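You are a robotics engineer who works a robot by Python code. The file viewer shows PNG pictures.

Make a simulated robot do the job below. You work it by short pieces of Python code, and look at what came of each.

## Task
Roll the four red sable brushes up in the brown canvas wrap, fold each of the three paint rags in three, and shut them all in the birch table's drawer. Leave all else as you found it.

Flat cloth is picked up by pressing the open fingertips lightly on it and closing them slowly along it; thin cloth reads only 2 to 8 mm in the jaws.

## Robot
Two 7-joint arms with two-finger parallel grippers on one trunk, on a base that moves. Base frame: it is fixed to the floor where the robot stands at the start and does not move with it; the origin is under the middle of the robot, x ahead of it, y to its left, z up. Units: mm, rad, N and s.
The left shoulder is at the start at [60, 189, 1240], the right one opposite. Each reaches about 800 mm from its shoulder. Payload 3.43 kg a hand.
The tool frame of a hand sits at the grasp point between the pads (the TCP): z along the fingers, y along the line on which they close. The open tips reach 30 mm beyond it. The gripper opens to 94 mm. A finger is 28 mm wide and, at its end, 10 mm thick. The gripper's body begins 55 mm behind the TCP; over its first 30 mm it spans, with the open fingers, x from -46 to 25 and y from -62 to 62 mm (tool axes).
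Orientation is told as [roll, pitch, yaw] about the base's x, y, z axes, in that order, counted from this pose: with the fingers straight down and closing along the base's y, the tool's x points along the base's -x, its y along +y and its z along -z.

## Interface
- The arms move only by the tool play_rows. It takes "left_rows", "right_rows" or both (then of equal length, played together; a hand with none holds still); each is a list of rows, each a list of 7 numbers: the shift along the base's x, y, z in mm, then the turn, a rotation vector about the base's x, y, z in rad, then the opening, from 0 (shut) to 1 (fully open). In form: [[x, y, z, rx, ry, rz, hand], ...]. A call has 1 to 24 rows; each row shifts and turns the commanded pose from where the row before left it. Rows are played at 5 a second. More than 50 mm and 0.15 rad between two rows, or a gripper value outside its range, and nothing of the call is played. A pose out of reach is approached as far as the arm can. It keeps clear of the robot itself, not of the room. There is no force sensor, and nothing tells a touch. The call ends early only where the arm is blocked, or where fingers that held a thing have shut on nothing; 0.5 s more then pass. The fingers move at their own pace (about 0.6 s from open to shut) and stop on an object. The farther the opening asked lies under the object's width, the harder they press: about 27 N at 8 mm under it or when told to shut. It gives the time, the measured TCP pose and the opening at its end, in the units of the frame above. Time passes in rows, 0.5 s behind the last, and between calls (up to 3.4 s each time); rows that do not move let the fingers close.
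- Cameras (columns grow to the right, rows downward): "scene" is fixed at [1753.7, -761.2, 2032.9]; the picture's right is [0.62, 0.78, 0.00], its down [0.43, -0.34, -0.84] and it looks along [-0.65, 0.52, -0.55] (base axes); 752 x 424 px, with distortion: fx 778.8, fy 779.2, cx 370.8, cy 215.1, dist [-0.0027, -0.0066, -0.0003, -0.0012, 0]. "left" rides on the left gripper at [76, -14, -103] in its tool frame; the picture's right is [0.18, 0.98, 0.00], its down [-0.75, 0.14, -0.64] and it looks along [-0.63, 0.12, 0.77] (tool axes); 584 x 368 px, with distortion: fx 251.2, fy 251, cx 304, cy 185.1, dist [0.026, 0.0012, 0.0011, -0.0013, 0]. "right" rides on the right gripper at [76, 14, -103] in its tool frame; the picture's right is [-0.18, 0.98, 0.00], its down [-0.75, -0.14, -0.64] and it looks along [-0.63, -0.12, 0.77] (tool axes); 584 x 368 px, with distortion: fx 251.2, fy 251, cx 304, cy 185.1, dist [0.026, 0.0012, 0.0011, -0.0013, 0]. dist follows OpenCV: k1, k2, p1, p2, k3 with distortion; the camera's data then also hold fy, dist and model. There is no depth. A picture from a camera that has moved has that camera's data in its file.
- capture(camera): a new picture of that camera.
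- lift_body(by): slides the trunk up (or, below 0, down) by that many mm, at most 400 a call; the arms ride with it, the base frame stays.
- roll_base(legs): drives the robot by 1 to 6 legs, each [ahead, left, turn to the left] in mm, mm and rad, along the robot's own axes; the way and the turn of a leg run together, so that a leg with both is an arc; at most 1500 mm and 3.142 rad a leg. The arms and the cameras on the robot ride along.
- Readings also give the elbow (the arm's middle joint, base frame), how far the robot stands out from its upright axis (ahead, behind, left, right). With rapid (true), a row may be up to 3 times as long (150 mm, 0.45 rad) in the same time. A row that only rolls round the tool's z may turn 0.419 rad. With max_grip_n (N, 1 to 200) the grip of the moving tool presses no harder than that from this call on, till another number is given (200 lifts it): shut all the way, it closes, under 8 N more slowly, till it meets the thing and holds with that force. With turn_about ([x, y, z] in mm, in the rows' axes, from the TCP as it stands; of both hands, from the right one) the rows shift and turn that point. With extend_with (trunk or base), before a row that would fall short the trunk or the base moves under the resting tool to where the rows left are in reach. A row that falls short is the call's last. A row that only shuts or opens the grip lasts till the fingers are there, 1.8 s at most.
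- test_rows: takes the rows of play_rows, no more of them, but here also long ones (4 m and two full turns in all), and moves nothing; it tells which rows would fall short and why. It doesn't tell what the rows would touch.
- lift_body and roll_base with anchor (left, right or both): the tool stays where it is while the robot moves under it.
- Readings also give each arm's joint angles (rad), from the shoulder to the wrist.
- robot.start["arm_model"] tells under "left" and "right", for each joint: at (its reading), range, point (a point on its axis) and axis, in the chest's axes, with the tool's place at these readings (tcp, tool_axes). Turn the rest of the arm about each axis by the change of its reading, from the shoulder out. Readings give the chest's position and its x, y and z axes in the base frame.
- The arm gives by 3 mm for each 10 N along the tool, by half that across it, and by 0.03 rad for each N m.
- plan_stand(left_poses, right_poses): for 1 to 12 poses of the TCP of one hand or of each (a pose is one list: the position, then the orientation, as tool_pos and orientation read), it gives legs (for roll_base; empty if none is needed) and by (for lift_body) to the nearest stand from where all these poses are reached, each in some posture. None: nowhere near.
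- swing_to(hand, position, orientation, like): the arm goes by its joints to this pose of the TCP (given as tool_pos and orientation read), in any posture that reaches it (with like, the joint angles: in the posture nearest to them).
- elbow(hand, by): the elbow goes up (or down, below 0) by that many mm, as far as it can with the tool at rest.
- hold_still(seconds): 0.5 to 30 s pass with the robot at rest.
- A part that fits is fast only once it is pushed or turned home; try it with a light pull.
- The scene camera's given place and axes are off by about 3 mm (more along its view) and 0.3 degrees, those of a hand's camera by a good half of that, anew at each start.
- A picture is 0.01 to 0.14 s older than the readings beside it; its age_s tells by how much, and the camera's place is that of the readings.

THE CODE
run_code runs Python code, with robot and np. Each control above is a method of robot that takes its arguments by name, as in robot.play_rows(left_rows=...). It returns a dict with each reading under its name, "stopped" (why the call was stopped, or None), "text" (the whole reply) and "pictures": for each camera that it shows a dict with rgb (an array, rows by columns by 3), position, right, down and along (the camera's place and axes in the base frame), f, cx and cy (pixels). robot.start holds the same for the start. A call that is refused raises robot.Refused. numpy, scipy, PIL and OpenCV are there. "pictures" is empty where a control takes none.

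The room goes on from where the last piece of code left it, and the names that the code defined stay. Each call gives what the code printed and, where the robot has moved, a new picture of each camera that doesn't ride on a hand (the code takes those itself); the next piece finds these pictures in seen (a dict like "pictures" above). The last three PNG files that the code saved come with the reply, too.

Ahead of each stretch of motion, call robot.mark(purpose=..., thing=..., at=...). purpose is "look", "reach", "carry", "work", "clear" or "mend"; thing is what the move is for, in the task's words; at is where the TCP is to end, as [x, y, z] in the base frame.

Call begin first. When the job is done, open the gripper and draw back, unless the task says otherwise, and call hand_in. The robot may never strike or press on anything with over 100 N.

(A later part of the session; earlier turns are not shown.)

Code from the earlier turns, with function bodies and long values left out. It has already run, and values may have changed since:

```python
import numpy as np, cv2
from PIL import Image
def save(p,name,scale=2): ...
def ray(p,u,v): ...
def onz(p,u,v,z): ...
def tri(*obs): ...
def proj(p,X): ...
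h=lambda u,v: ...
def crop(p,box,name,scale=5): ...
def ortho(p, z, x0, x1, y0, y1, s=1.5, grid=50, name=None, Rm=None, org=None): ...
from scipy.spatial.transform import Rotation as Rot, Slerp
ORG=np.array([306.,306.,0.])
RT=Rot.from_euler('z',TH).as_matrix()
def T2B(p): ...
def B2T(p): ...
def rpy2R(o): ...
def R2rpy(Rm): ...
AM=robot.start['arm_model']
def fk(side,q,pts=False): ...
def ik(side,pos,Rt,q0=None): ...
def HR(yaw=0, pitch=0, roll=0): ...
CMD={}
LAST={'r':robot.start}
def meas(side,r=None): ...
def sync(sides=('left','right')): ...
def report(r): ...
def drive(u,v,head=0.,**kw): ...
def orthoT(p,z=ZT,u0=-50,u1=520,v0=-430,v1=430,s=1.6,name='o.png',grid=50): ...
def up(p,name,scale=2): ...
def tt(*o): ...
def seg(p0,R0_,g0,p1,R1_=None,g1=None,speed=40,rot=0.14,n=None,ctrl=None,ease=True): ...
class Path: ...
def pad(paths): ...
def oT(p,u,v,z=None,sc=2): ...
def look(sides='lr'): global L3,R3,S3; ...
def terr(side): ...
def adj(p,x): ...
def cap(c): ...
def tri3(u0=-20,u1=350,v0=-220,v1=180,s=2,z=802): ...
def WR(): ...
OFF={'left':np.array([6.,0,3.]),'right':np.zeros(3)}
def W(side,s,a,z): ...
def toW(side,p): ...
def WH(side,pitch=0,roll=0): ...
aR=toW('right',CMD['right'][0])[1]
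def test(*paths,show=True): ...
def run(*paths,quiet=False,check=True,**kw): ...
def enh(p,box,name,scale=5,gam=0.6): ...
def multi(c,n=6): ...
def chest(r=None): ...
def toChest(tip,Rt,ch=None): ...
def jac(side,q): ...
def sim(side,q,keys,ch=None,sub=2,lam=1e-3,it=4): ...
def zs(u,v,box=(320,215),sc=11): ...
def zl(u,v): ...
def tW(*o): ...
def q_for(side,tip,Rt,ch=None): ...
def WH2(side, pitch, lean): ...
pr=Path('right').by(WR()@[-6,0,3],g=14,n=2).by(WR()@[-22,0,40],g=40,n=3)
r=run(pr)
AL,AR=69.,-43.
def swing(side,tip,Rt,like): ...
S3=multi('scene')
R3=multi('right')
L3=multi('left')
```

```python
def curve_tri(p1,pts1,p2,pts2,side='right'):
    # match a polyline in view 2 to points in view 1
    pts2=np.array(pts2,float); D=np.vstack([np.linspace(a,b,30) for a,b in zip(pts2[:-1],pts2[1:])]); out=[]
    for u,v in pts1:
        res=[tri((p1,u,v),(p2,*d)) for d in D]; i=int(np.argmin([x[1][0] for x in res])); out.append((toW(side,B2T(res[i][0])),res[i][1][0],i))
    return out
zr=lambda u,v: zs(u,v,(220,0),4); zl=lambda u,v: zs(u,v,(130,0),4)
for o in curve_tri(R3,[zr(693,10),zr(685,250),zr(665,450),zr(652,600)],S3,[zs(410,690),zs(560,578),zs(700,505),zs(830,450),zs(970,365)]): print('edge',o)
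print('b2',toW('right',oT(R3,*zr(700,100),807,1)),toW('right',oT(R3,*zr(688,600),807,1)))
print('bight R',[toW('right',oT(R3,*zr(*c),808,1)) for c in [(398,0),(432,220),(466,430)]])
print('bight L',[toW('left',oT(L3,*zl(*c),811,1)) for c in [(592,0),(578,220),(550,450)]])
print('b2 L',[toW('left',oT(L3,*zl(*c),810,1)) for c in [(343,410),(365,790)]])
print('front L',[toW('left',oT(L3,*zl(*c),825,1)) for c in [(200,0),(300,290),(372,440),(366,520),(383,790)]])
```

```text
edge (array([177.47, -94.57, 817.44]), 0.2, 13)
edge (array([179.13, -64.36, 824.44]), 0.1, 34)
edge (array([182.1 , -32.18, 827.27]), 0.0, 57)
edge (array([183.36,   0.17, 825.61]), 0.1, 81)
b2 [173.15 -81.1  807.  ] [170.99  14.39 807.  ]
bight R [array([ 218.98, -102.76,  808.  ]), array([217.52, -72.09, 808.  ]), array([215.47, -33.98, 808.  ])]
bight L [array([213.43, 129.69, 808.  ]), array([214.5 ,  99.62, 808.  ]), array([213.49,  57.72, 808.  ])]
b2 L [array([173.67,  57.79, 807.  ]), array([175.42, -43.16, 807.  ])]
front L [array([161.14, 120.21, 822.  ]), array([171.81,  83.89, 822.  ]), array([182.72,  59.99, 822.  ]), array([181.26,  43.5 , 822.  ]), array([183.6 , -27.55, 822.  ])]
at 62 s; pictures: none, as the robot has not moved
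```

```python
G=80.; off=5+G/2
ps=[]
for side,a in (('left',AL),('right',AR)):
    p=Path(side).to(W(side,184+off,a,836),g=G,n=3).to(W(side,183+off,a,811.5),n=3)
    p.to(W(side,151+off,a,811.5),n=6,ease=False).to(W(side,140+off,a,809.5),n=2,ease=False).to(W(side,134+off,a,804),n=2,ease=False); ps.append(p)
robot.mark(purpose='work',thing='brown canvas wrap',at=T2B(ps[1].cur[0]+[0,0,30]).tolist())
r=run(*ps)
def lookz():
    global S3,R3,L3
    S3=multi('scene'); R3=multi('right'); L3=multi('left')
    enh(S3,(310,205,460,300),'s.png',9); enh(R3,(150,0,480,230),'r.png',4); enh(L3,(130,0,460,230),'l.png',4)
lookz()
```

```text
left tip [196.45  35.81 814.1 ] err [ 2.19 -1.06  7.1 ] 0.7deg gap 79.7 q [-0.32, 1.04, 0.59, 1.06, 0.01, 0.46, -1.43]
right tip [170.58 -71.49 811.3 ] err [1.76 1.94 7.3 ] 0.7deg gap 79.2 q [-0.32, 0.99, 0.62, 1.19, 0.03, 0.36, -1.11]
t 66.2 stopped None chest z 1241.6
at 67 s; pictures: scene, s.png, r.png, l.png
```

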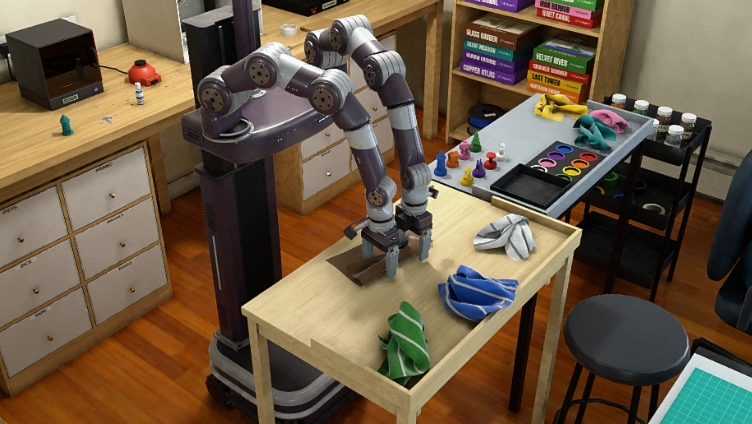

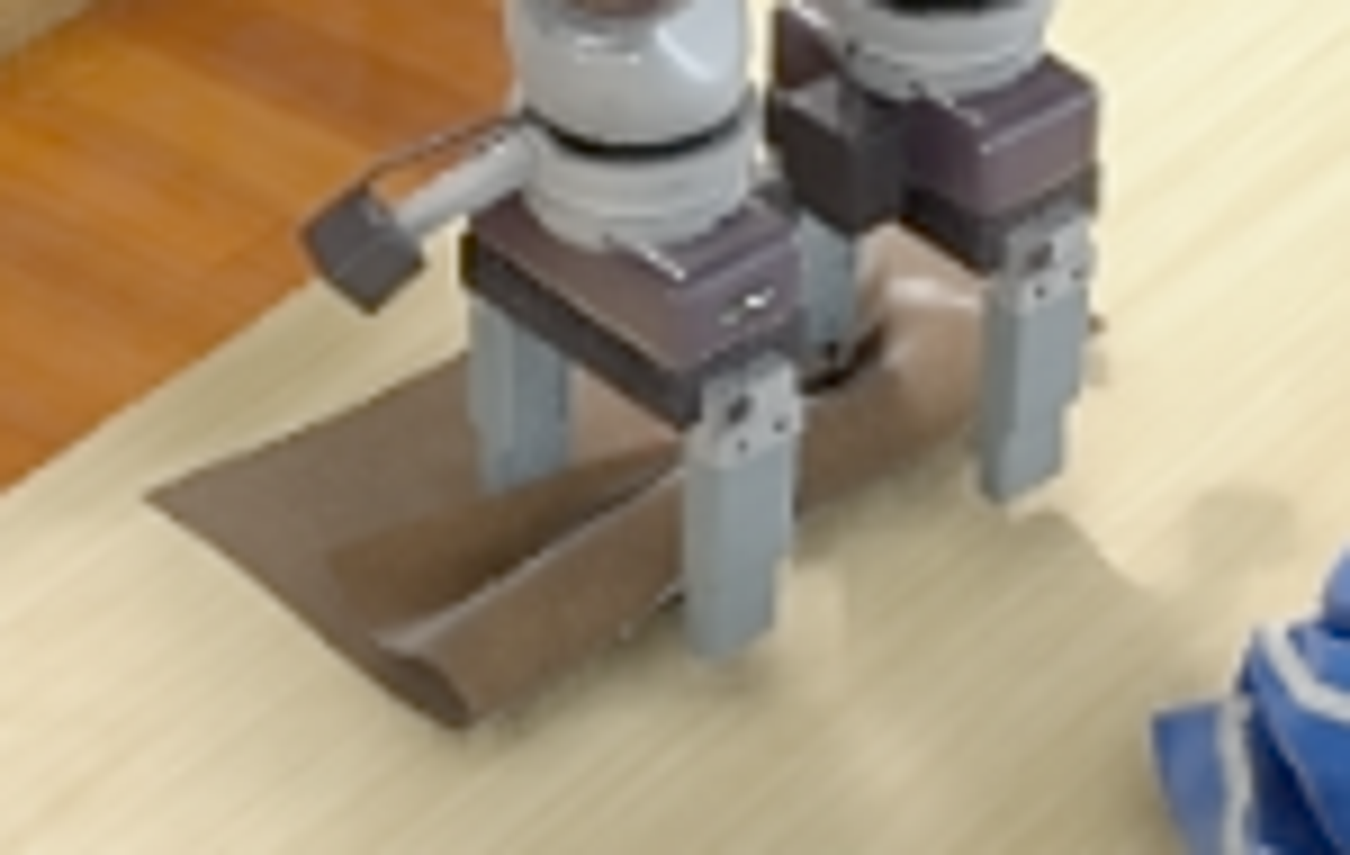

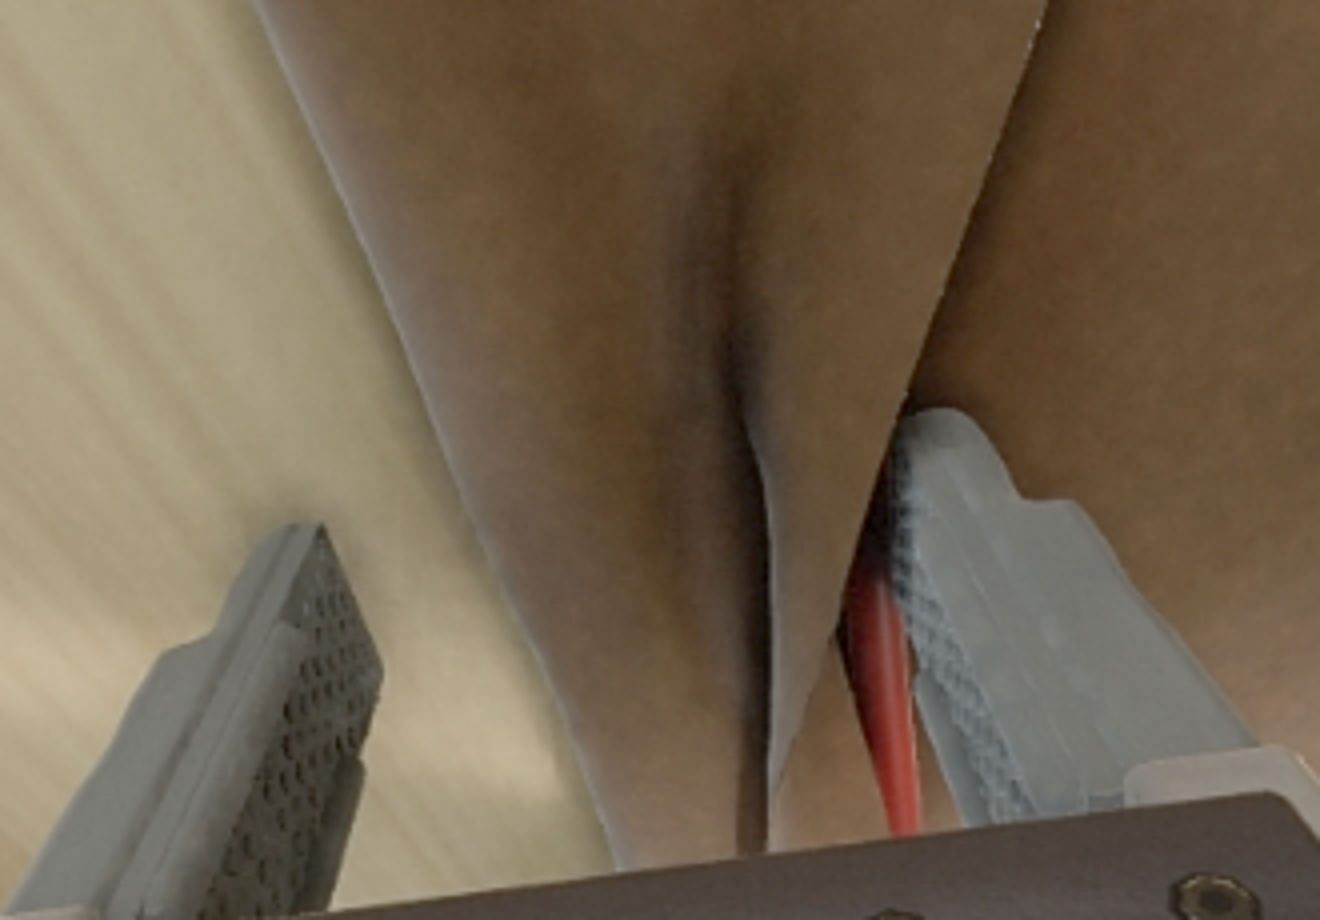

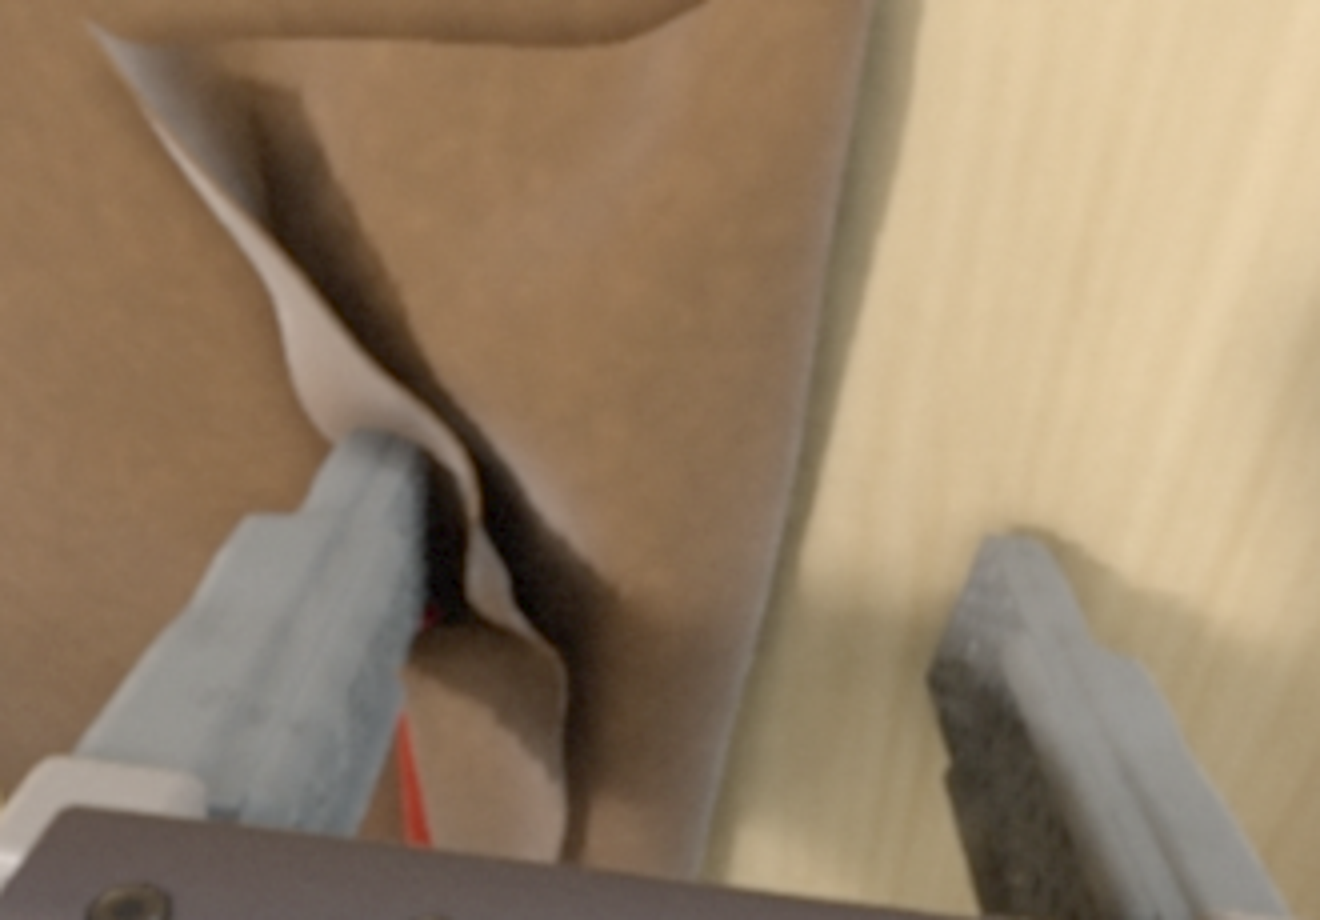

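```python
Lp,Rp=L3,R3
robot.mark(purpose='mend',thing='brown canvas wrap',at=T2B(CMD['right'][0]+[0,0,70]).tolist())
r=run(*[Path(s).by([0,0,14],n=1).by(WR()@[-14,0,24],g=60,n=2) for s in ('left','right')])
lookz()
```

```text
left tip [180.15  39.71 844.6 ] err [-0.33  0.41 -0.4 ] 0.4deg gap 59.8 q [-0.33, 0.88, 0.65, 1.2, 0.0, 0.41, -1.42]
right tip [155.57 -71.3  842.8 ] err [ 0.55 -0.3   0.8 ] 0.2deg gap 60.5 q [-0.34, 0.84, 0.66, 1.32, 0.0, 0.32, -1.06]
t 68.7 stopped None chest z 1241.3
at 69 s; pictures: scene, s.png, r.png, l.png
```

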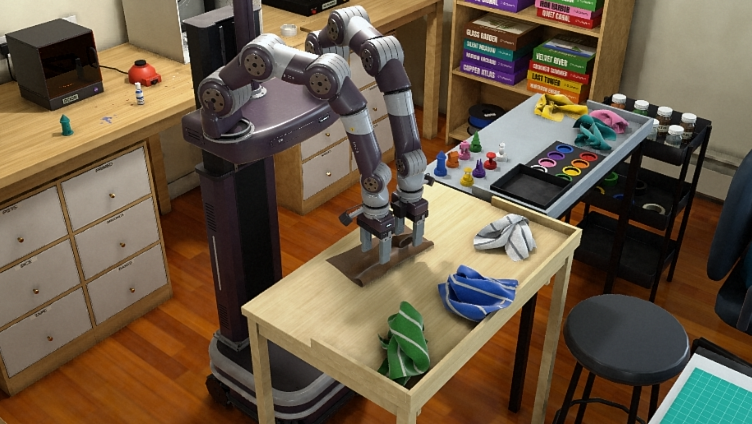

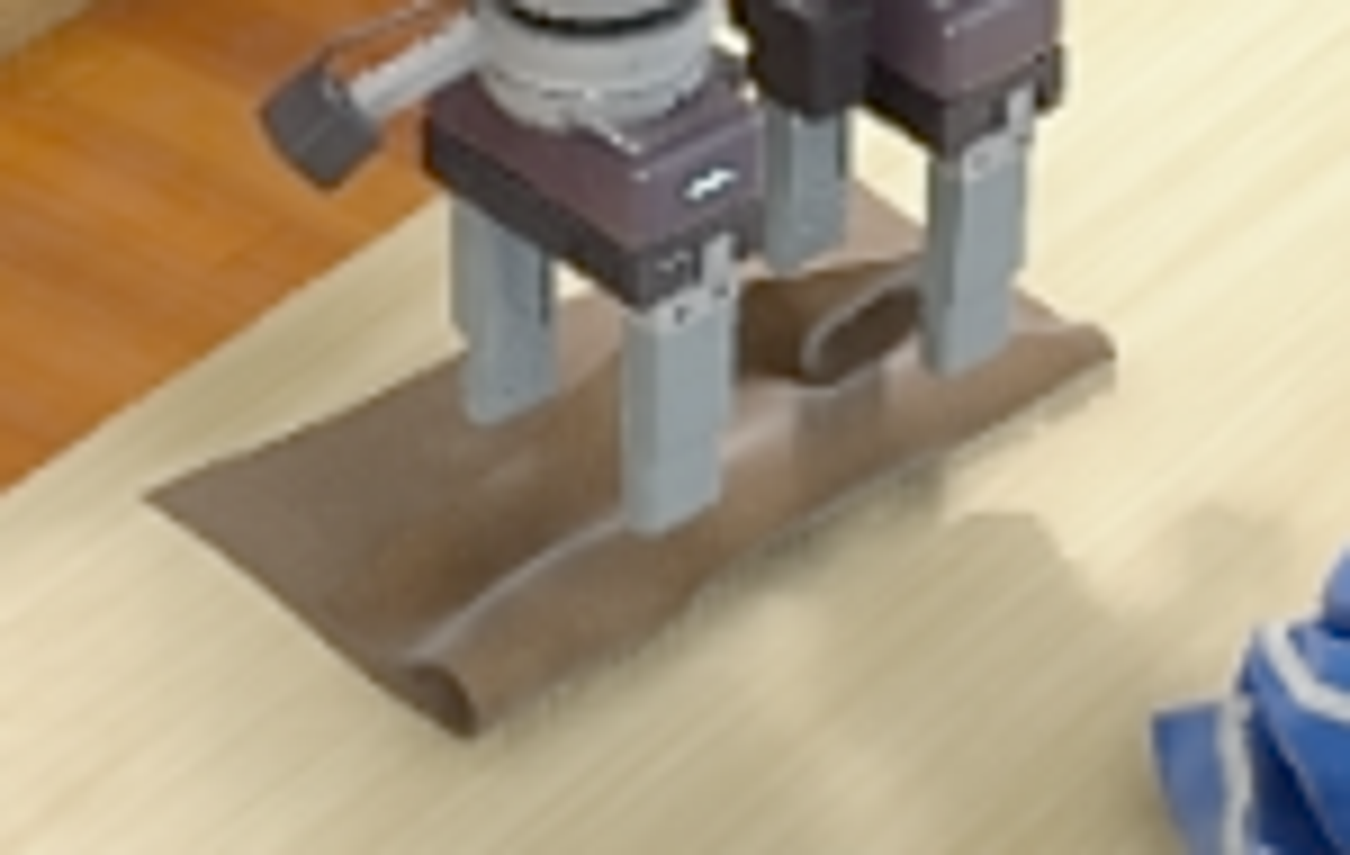

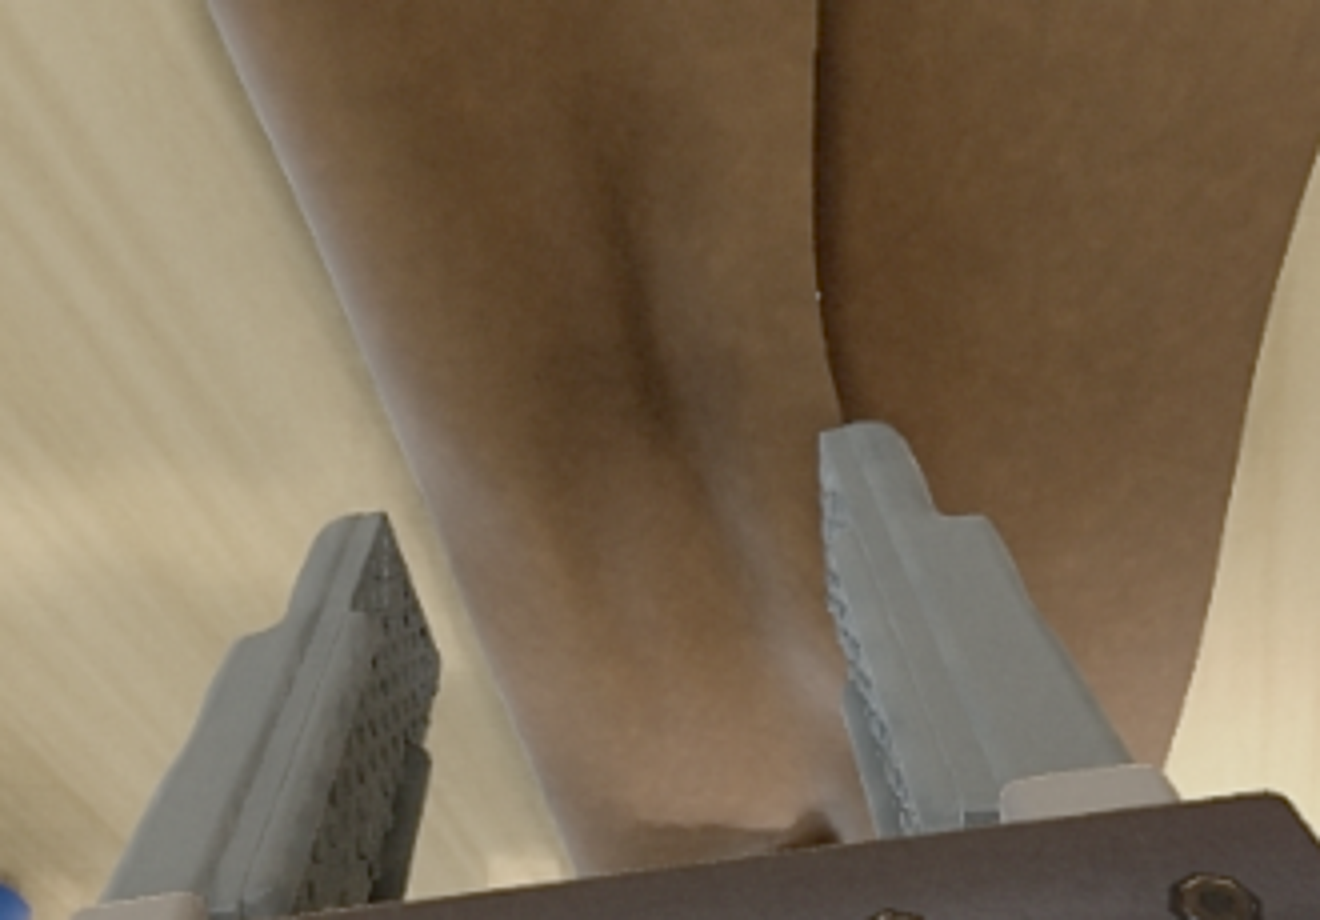

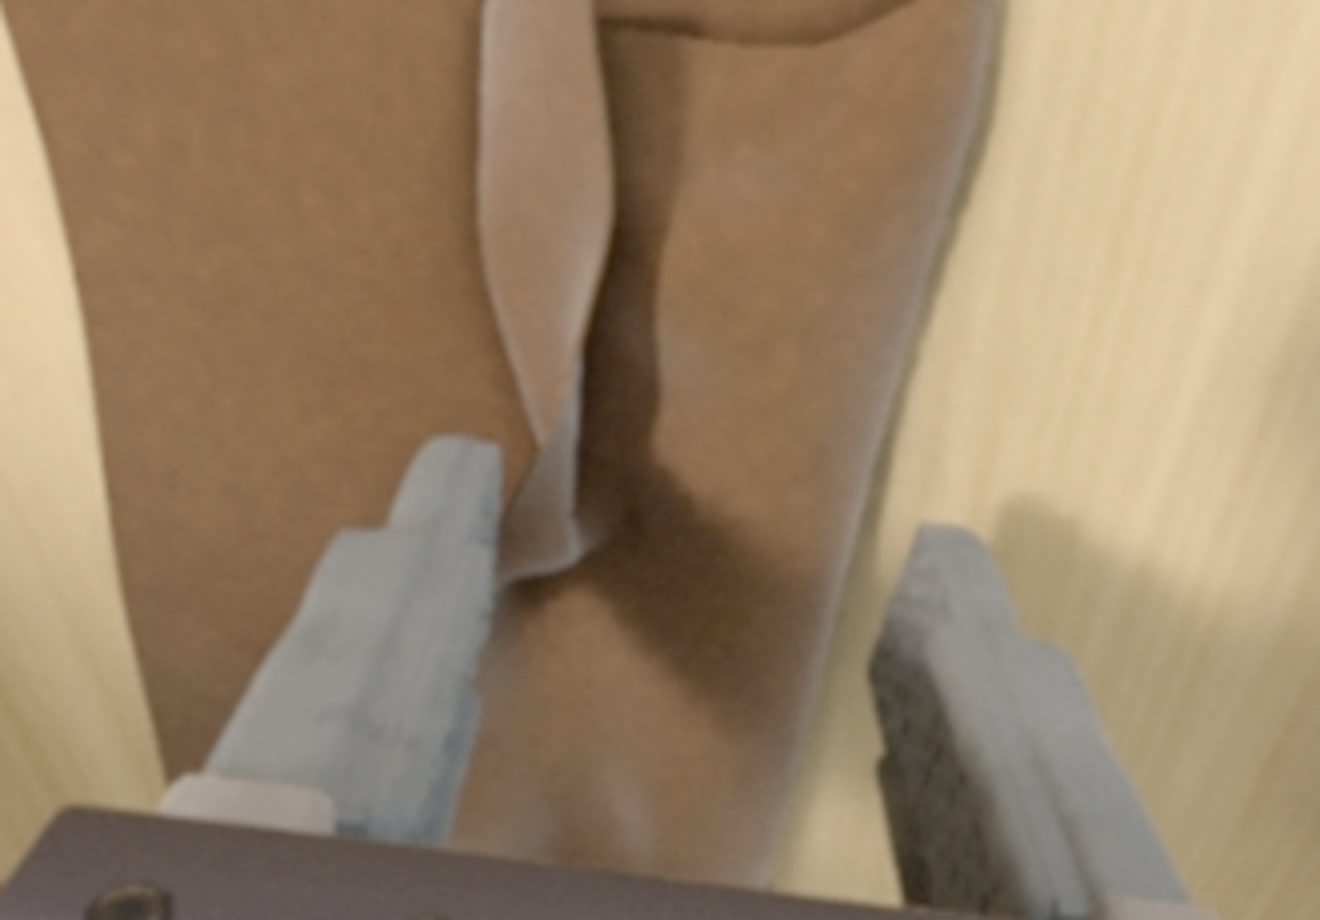

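```python
def orthoW(p,side,z,s0=20,s1=250,a0=-160,a1=190,sc=3,gam=0.65):
    q=dict(p); q['rgb']=(((p['rgb']/255.)**gam)*255).astype(np.uint8)
    return ortho(q,z,s0,s1,a0,a1,sc,25,None,RT@WR(),ORG+RT@OFF[side])
a=orthoW(L3,'left',812,sc=2.6); b=orthoW(R3,'right',812,sc=2.6); c=orthoW(S3,'right',806,sc=2.6)
Image.fromarray(np.vstack([np.hstack([a,b]),np.hstack([c,c*0])])).save('o.png')
enh(L3,(0,0,584,260),'l.png',2); enh(R3,(0,0,584,260),'r.png',2)
```

```text
at 69 s; pictures: o.png, l.png, r.png
```

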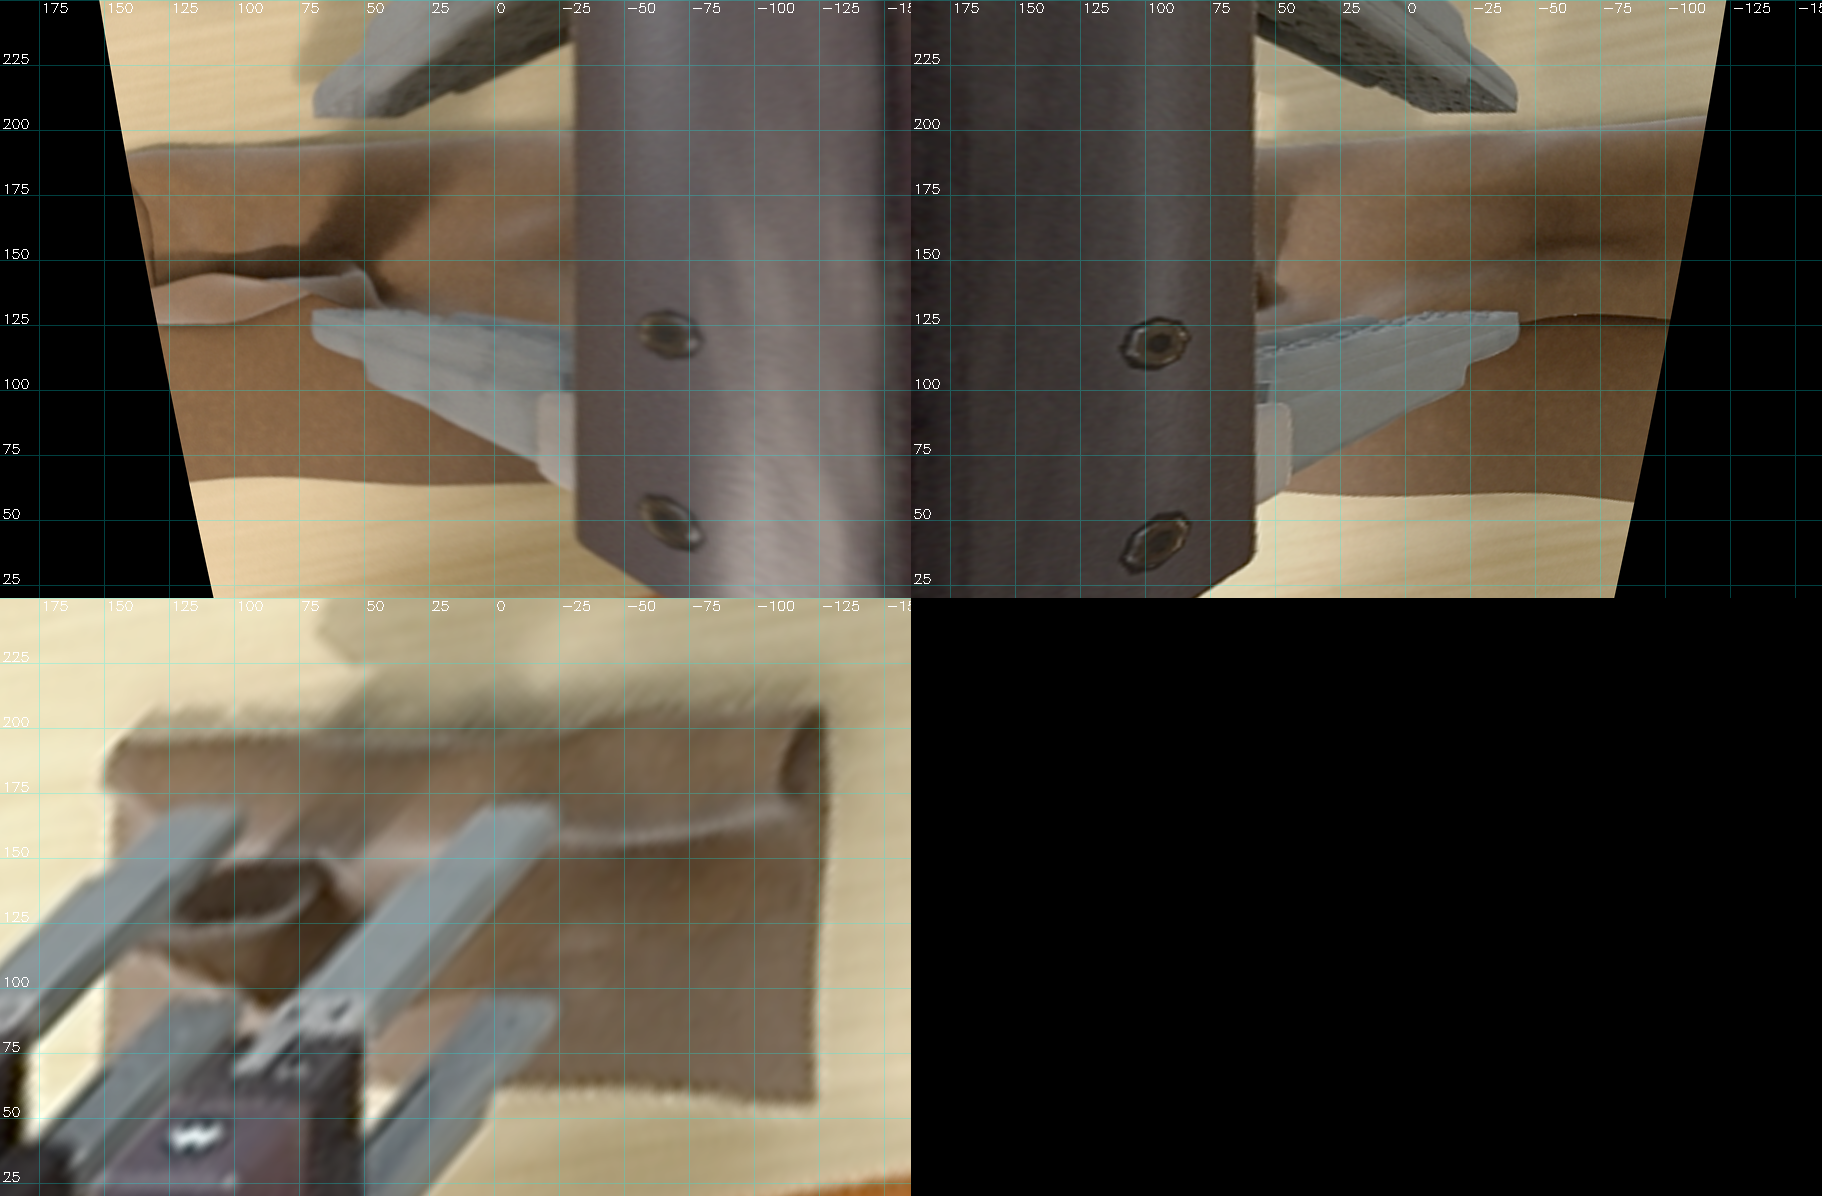

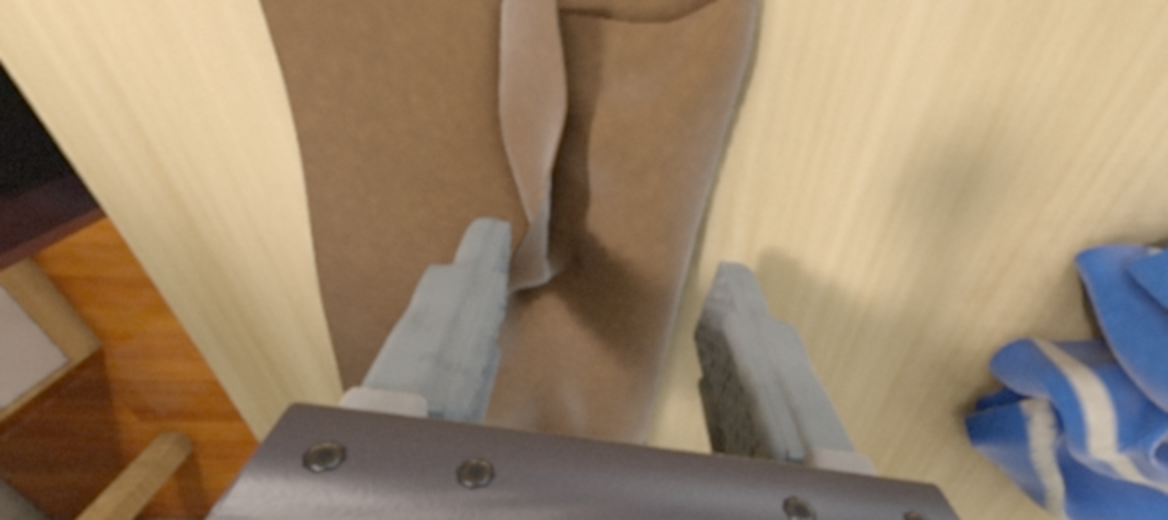

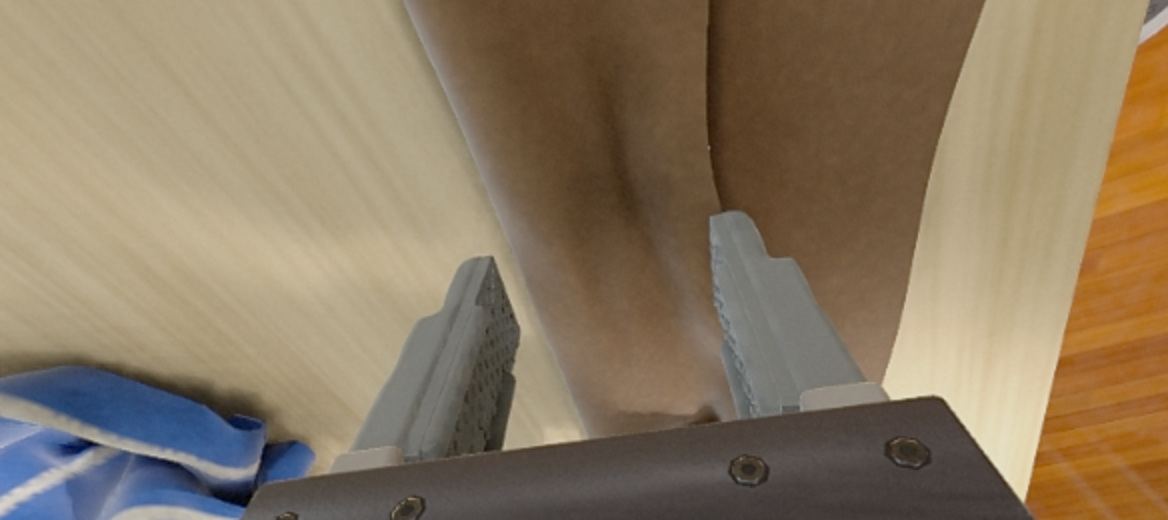

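```python
zr=lambda u,v: zs(u,v,(150,0),4); zl=lambda u,v: zs(u,v,(130,0),4)
print('b2 R',[toW('right',oT(Rp,*zr(*c),807,1)) for c in [(878,610),(905,830)]])
print('b2 L',[toW('left',oT(Lp,*zl(*c),810,1)) for c in [(420,620),(412,830)]])
for o in curve_tri(R3,[zr(820,10),zr(815,200),zr(838,410)],Rp,[zr(1045,0),zr(985,170),zr(905,410),zr(840,620),zr(780,800)]): print('edge (moved?)',o)
def shoulder(side):
    c,A=chest(); return B2T(c+A.T@np.array(AM[side]['point'][0]))
def stroke_R(side,phi,lean): return WH2(side,phi,lean)
def inplane_lean(side,tip,phi):
    # lean at which the tool axis lies in the arm's vertical plane
    c,A=chest(); up=RT.T@A[2]; n=np.cross(up,tip-shoulder(side)); n/=np.linalg.norm(n)
    from scipy.optimize import brentq
    return brentq(lambda l: WH2(side,phi,l)[:,2]@n,-60,60)
def stroke(side,a,phis,Bs,lean,phic,e=9,g=0,win=6,blend=8):
    ks=[]
    for phi,(s_,z_) in zip(phis,Bs):
        B=W(side,s_,a,z_); w=np.clip(1-(abs(phi-phic)-win)/blend,0,1)
        l=lean+(inplane_lean(side,B,phi)-lean)*w
        Rt=WH2(side,phi,l); ks.append((B+e*Rt[:,2],Rt,g))
    return ks
for side,a in (('left',AL),('right',AR)):
    for phic in (-8,-12,-16,-20):
        f=np.linspace(0,1,13); phis=0-75*f; Bs=[(186,812.5+35*min(1,1.3*x)) for x in f]
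        lean=inplane_lean(side,W(side,186,a,820),phic)
        ks=stroke(side,a,phis,Bs,lean,phic)
        o=sim(side,LAST['r'][side+'_joint angles'],ks,sub=4)
        print(side,phic,'lean %.1f'%lean,'q6',o[:5,5],'end',o[-1,:7],'max q3 %.2f'%o[:,2].max(),'max dq5 %.2f'%np.abs(np.diff(o[:,4])).max(),'err %.1f'%o[:,7].max())
```

```text
b2 R [array([140.1 , -21.52, 807.  ]), array([135.82,  30.15, 807.  ])]
b2 L [array([139.26,  48.75, 807.  ]), array([138.24,  -0.02, 807.  ])]
edge (moved?) (array([ 130.63, -102.19,  835.28]), 0.9, 0)
edge (moved?) (array([128.12, -77.71, 807.27]), 0.2, 35)
edge (moved?) (array([103.49,  19.22, 658.82]), 0.4, 63)
left -8 lean 1.2 q6 [0.45 0.26 0.08 0.05 0.07] end [-0.43  1.05  1.65  0.09 -2.86  0.94  1.47] max q3 1.65 max dq5 1.84 err 70.8
left -12 lean 1.8 q6 [ 0.45  0.26  0.08 -0.   -0.2 ] end [-0.42  1.03  1.39  0.8   0.22 -1.39 -1.54] max q3 1.40 max dq5 0.09 err 0.0
left -16 lean 2.3 q6 [ 0.44  0.26  0.08  0.01 -0.05] end [-0.42  0.97  1.63  0.51  0.2  -1.28 -1.57] max q3 1.66 max dq5 0.16 err 0.0
left -20 lean 2.9 q6 [0.44 0.26 0.08 0.01 0.01] end [-0.41  0.97  1.63  0.51  0.18 -1.28 -1.56] max q3 1.66 max dq5 0.17 err 0.0
right -8 lean 4.3 q6 [0.34 0.14 0.01 0.11 0.17] end [-0.52  0.96  1.66  0.12 -2.41  0.94  1.31] max q3 1.66 max dq5 1.05 err 98.0
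right -12 lean 6.3 q6 [0.3  0.14 0.01 0.03 0.13] end [-0.53  1.05  1.66  0.04 -2.44  0.95  1.34] max q3 1.66 max dq5 1.85 err 87.5
right -16 lean 8.3 q6 [ 0.3   0.12 -0.   -0.   -0.15] end [-0.64  0.99  1.6   0.54  0.67 -1.31 -1.54] max q3 1.66 max dq5 0.25 err 0.0
right -20 lean 10.3 q6 [ 0.3   0.17  0.02 -0.   -0.02] end [-0.49  1.1   1.58  0.08 -2.57  0.94  1.4 ] max q3 1.62 max dq5 3.13 err 98.2
at 69 s; pictures: none, as the robot has not moved
```

```python
print(toW('left',shoulder('left')))
AL,AR=64.,-50.
robot.mark(purpose='reach',thing='brown canvas wrap',at=T2B(W('left',168,AL,835)).tolist())
r=drive(-281.5,-80,0,anchor='both')
print(toW('left',shoulder('left')))
```

```text
[-253.24  132.84 1138.97]
left tip [179.95  41.8  844.6 ] err [0. 0. 0.] 0.0deg gap 59.8 q [-0.16, 0.83, 0.69, 1.26, -0.0, 0.36, -1.58]
right tip [155.   -69.23 842.2 ] err [0. 0. 0.] 0.0deg gap 60.5 q [-0.49, 0.92, 0.6, 1.22, 0.0, 0.41, -0.91]
t 71.1 stopped None chest z 1241.5
robot T [-279.59  -79.73    0.  ] 0.0
[-241.95   65.3  1139.1 ]
at 71 s; pictures: scene
```

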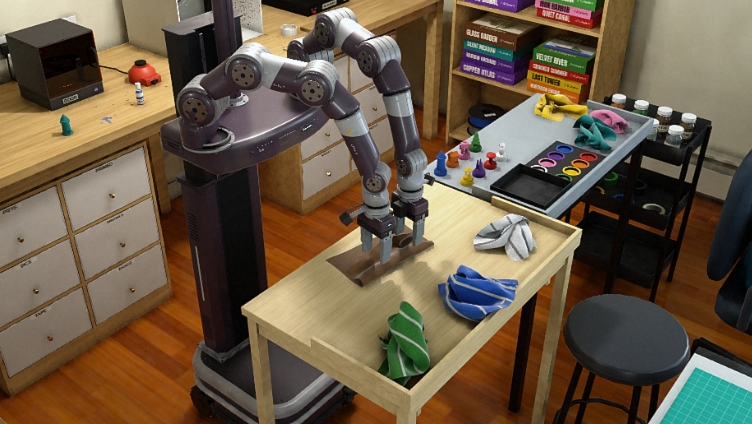

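```python
AL,AR=65.,-48.
G=76.; off=5+G/2; ps=[]
for side,a,s0 in (('left',AL,153),('right',AR,140)):
    p=Path(side).to(W(side,s0+off,a,838),WH(side),g=G,n=2).to(W(side,s0-3+off,a,821),n=2)
    p.to(W(side,126+off,a,804.5),ctrl=[W(side,126+off,a,820),W(side,126+off,a,818)],n=6); ps.append(p)
robot.mark(purpose='work',thing='brown canvas wrap',at=T2B(ps[1].cur[0]+[0,0,30]).tolist())
r=run(*ps)
lookz()
```

```text
left tip [183.78  34.81 807.3 ] err [ 0.06  0.15 -0.2 ] 0.3deg gap 75.6 q [-0.18, 0.97, 0.67, 1.16, -0.0, 0.35, -1.57]
right tip [158.   -76.78 804.9 ] err [-0.1  -0.16  0.4 ] 0.3deg gap 76.3 q [-0.47, 1.03, 0.59, 1.14, 0.0, 0.38, -0.93]
t 74.0 stopped None chest z 1241.5
at 74 s; pictures: scene, s.png, r.png, l.png
```

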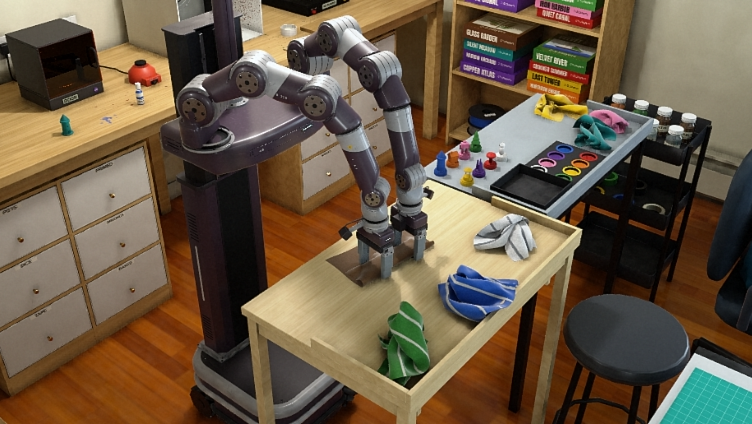

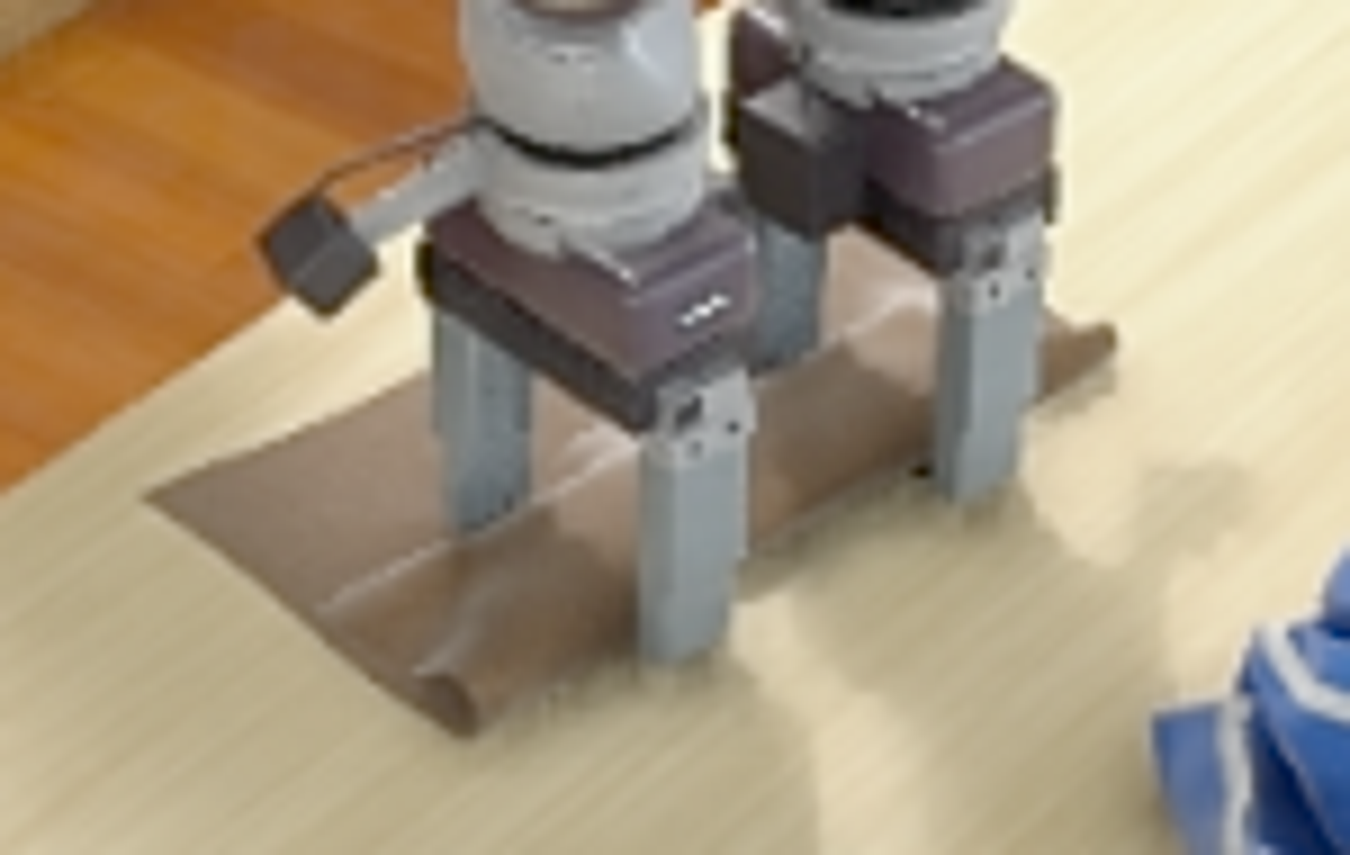

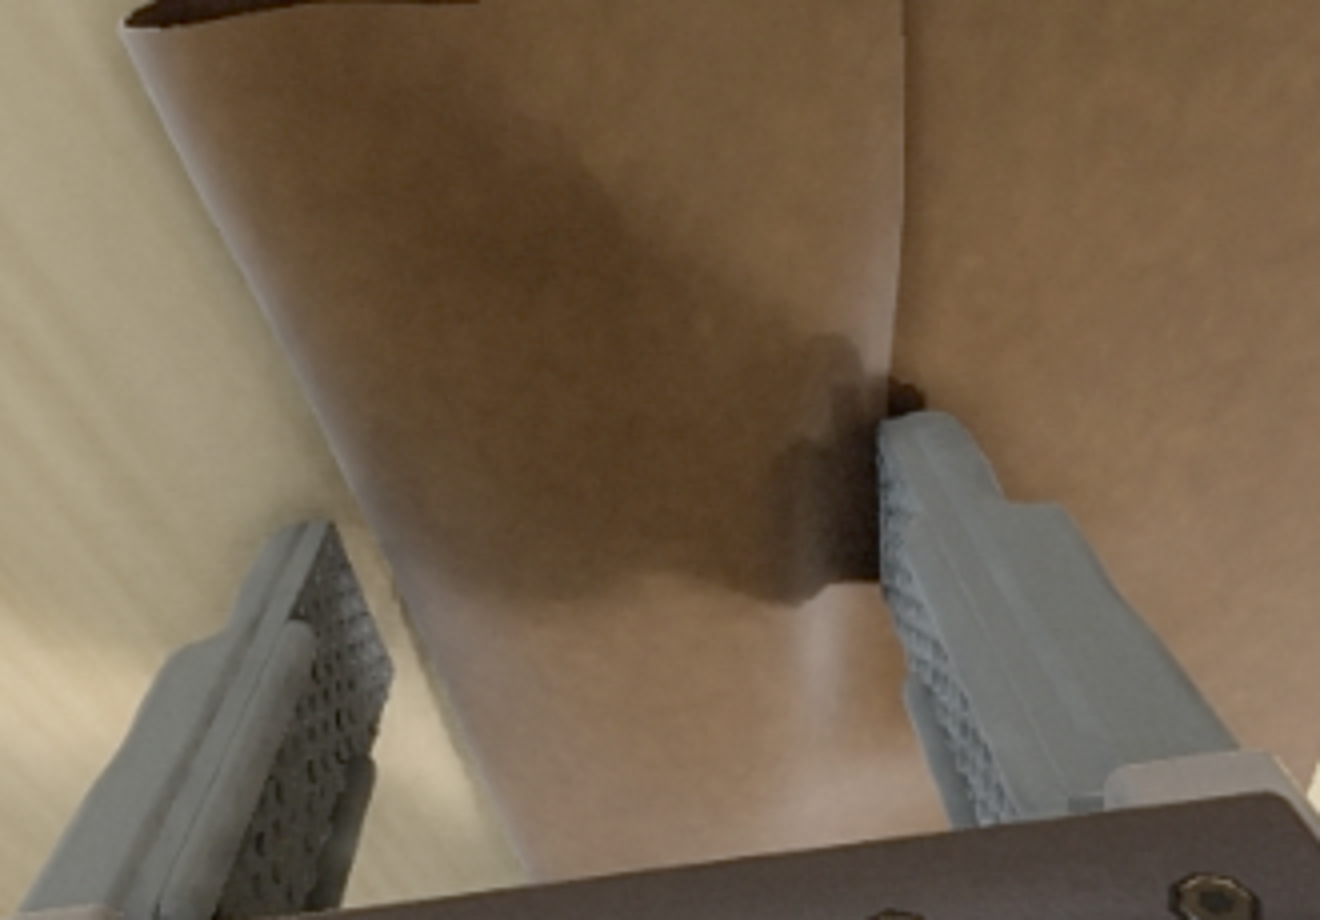

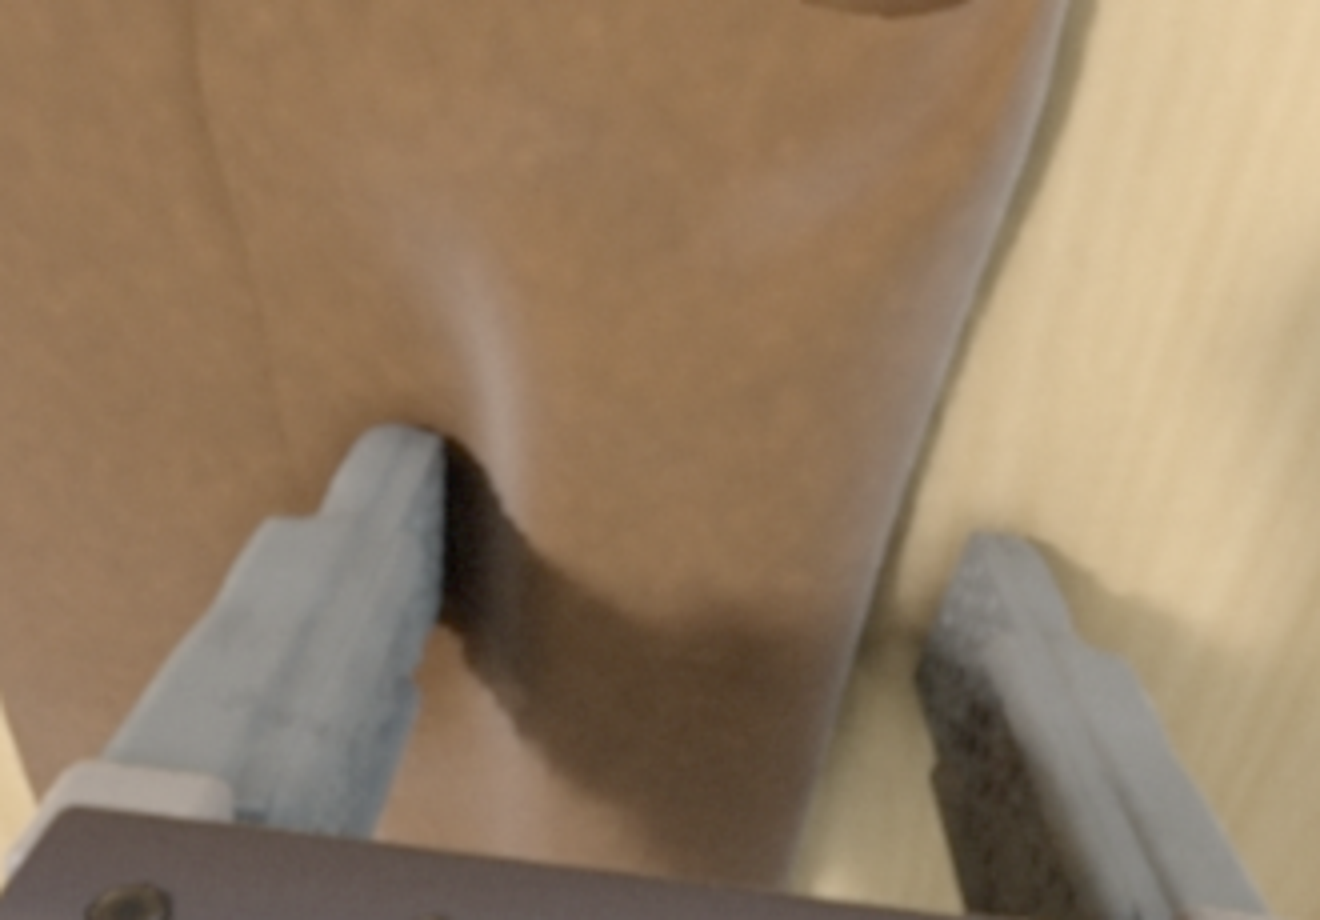

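```python
ps=[Path('left').to(W('left',183,AL,804.3),g=18,n=12,ease=False).wait(3),Path('right').to(W('right',186,AR,804.0),g=18,n=12,ease=False).wait(3)]
robot.mark(purpose='work',thing='brown canvas wrap',at=T2B(ps[1].cur[0]+[0,0,30]).tolist())
r=run(*ps,max_grip_n=6)
lookz()
```

```text
left tip [198.46  30.61 808.1 ] err [ 0.95 -1.62  0.8 ] 0.3deg gap 31.9 q [-0.18, 1.01, 0.63, 1.11, 0.0, 0.39, -1.56]
right tip [174.38 -78.97 805.  ] err [-0.46  0.59  1.  ] 0.3deg gap 32.2 q [-0.45, 1.07, 0.56, 1.09, 0.0, 0.43, -0.95]
t 77.4 stopped None chest z 1241.5
at 79 s; pictures: scene, s.png, r.png, l.png
```

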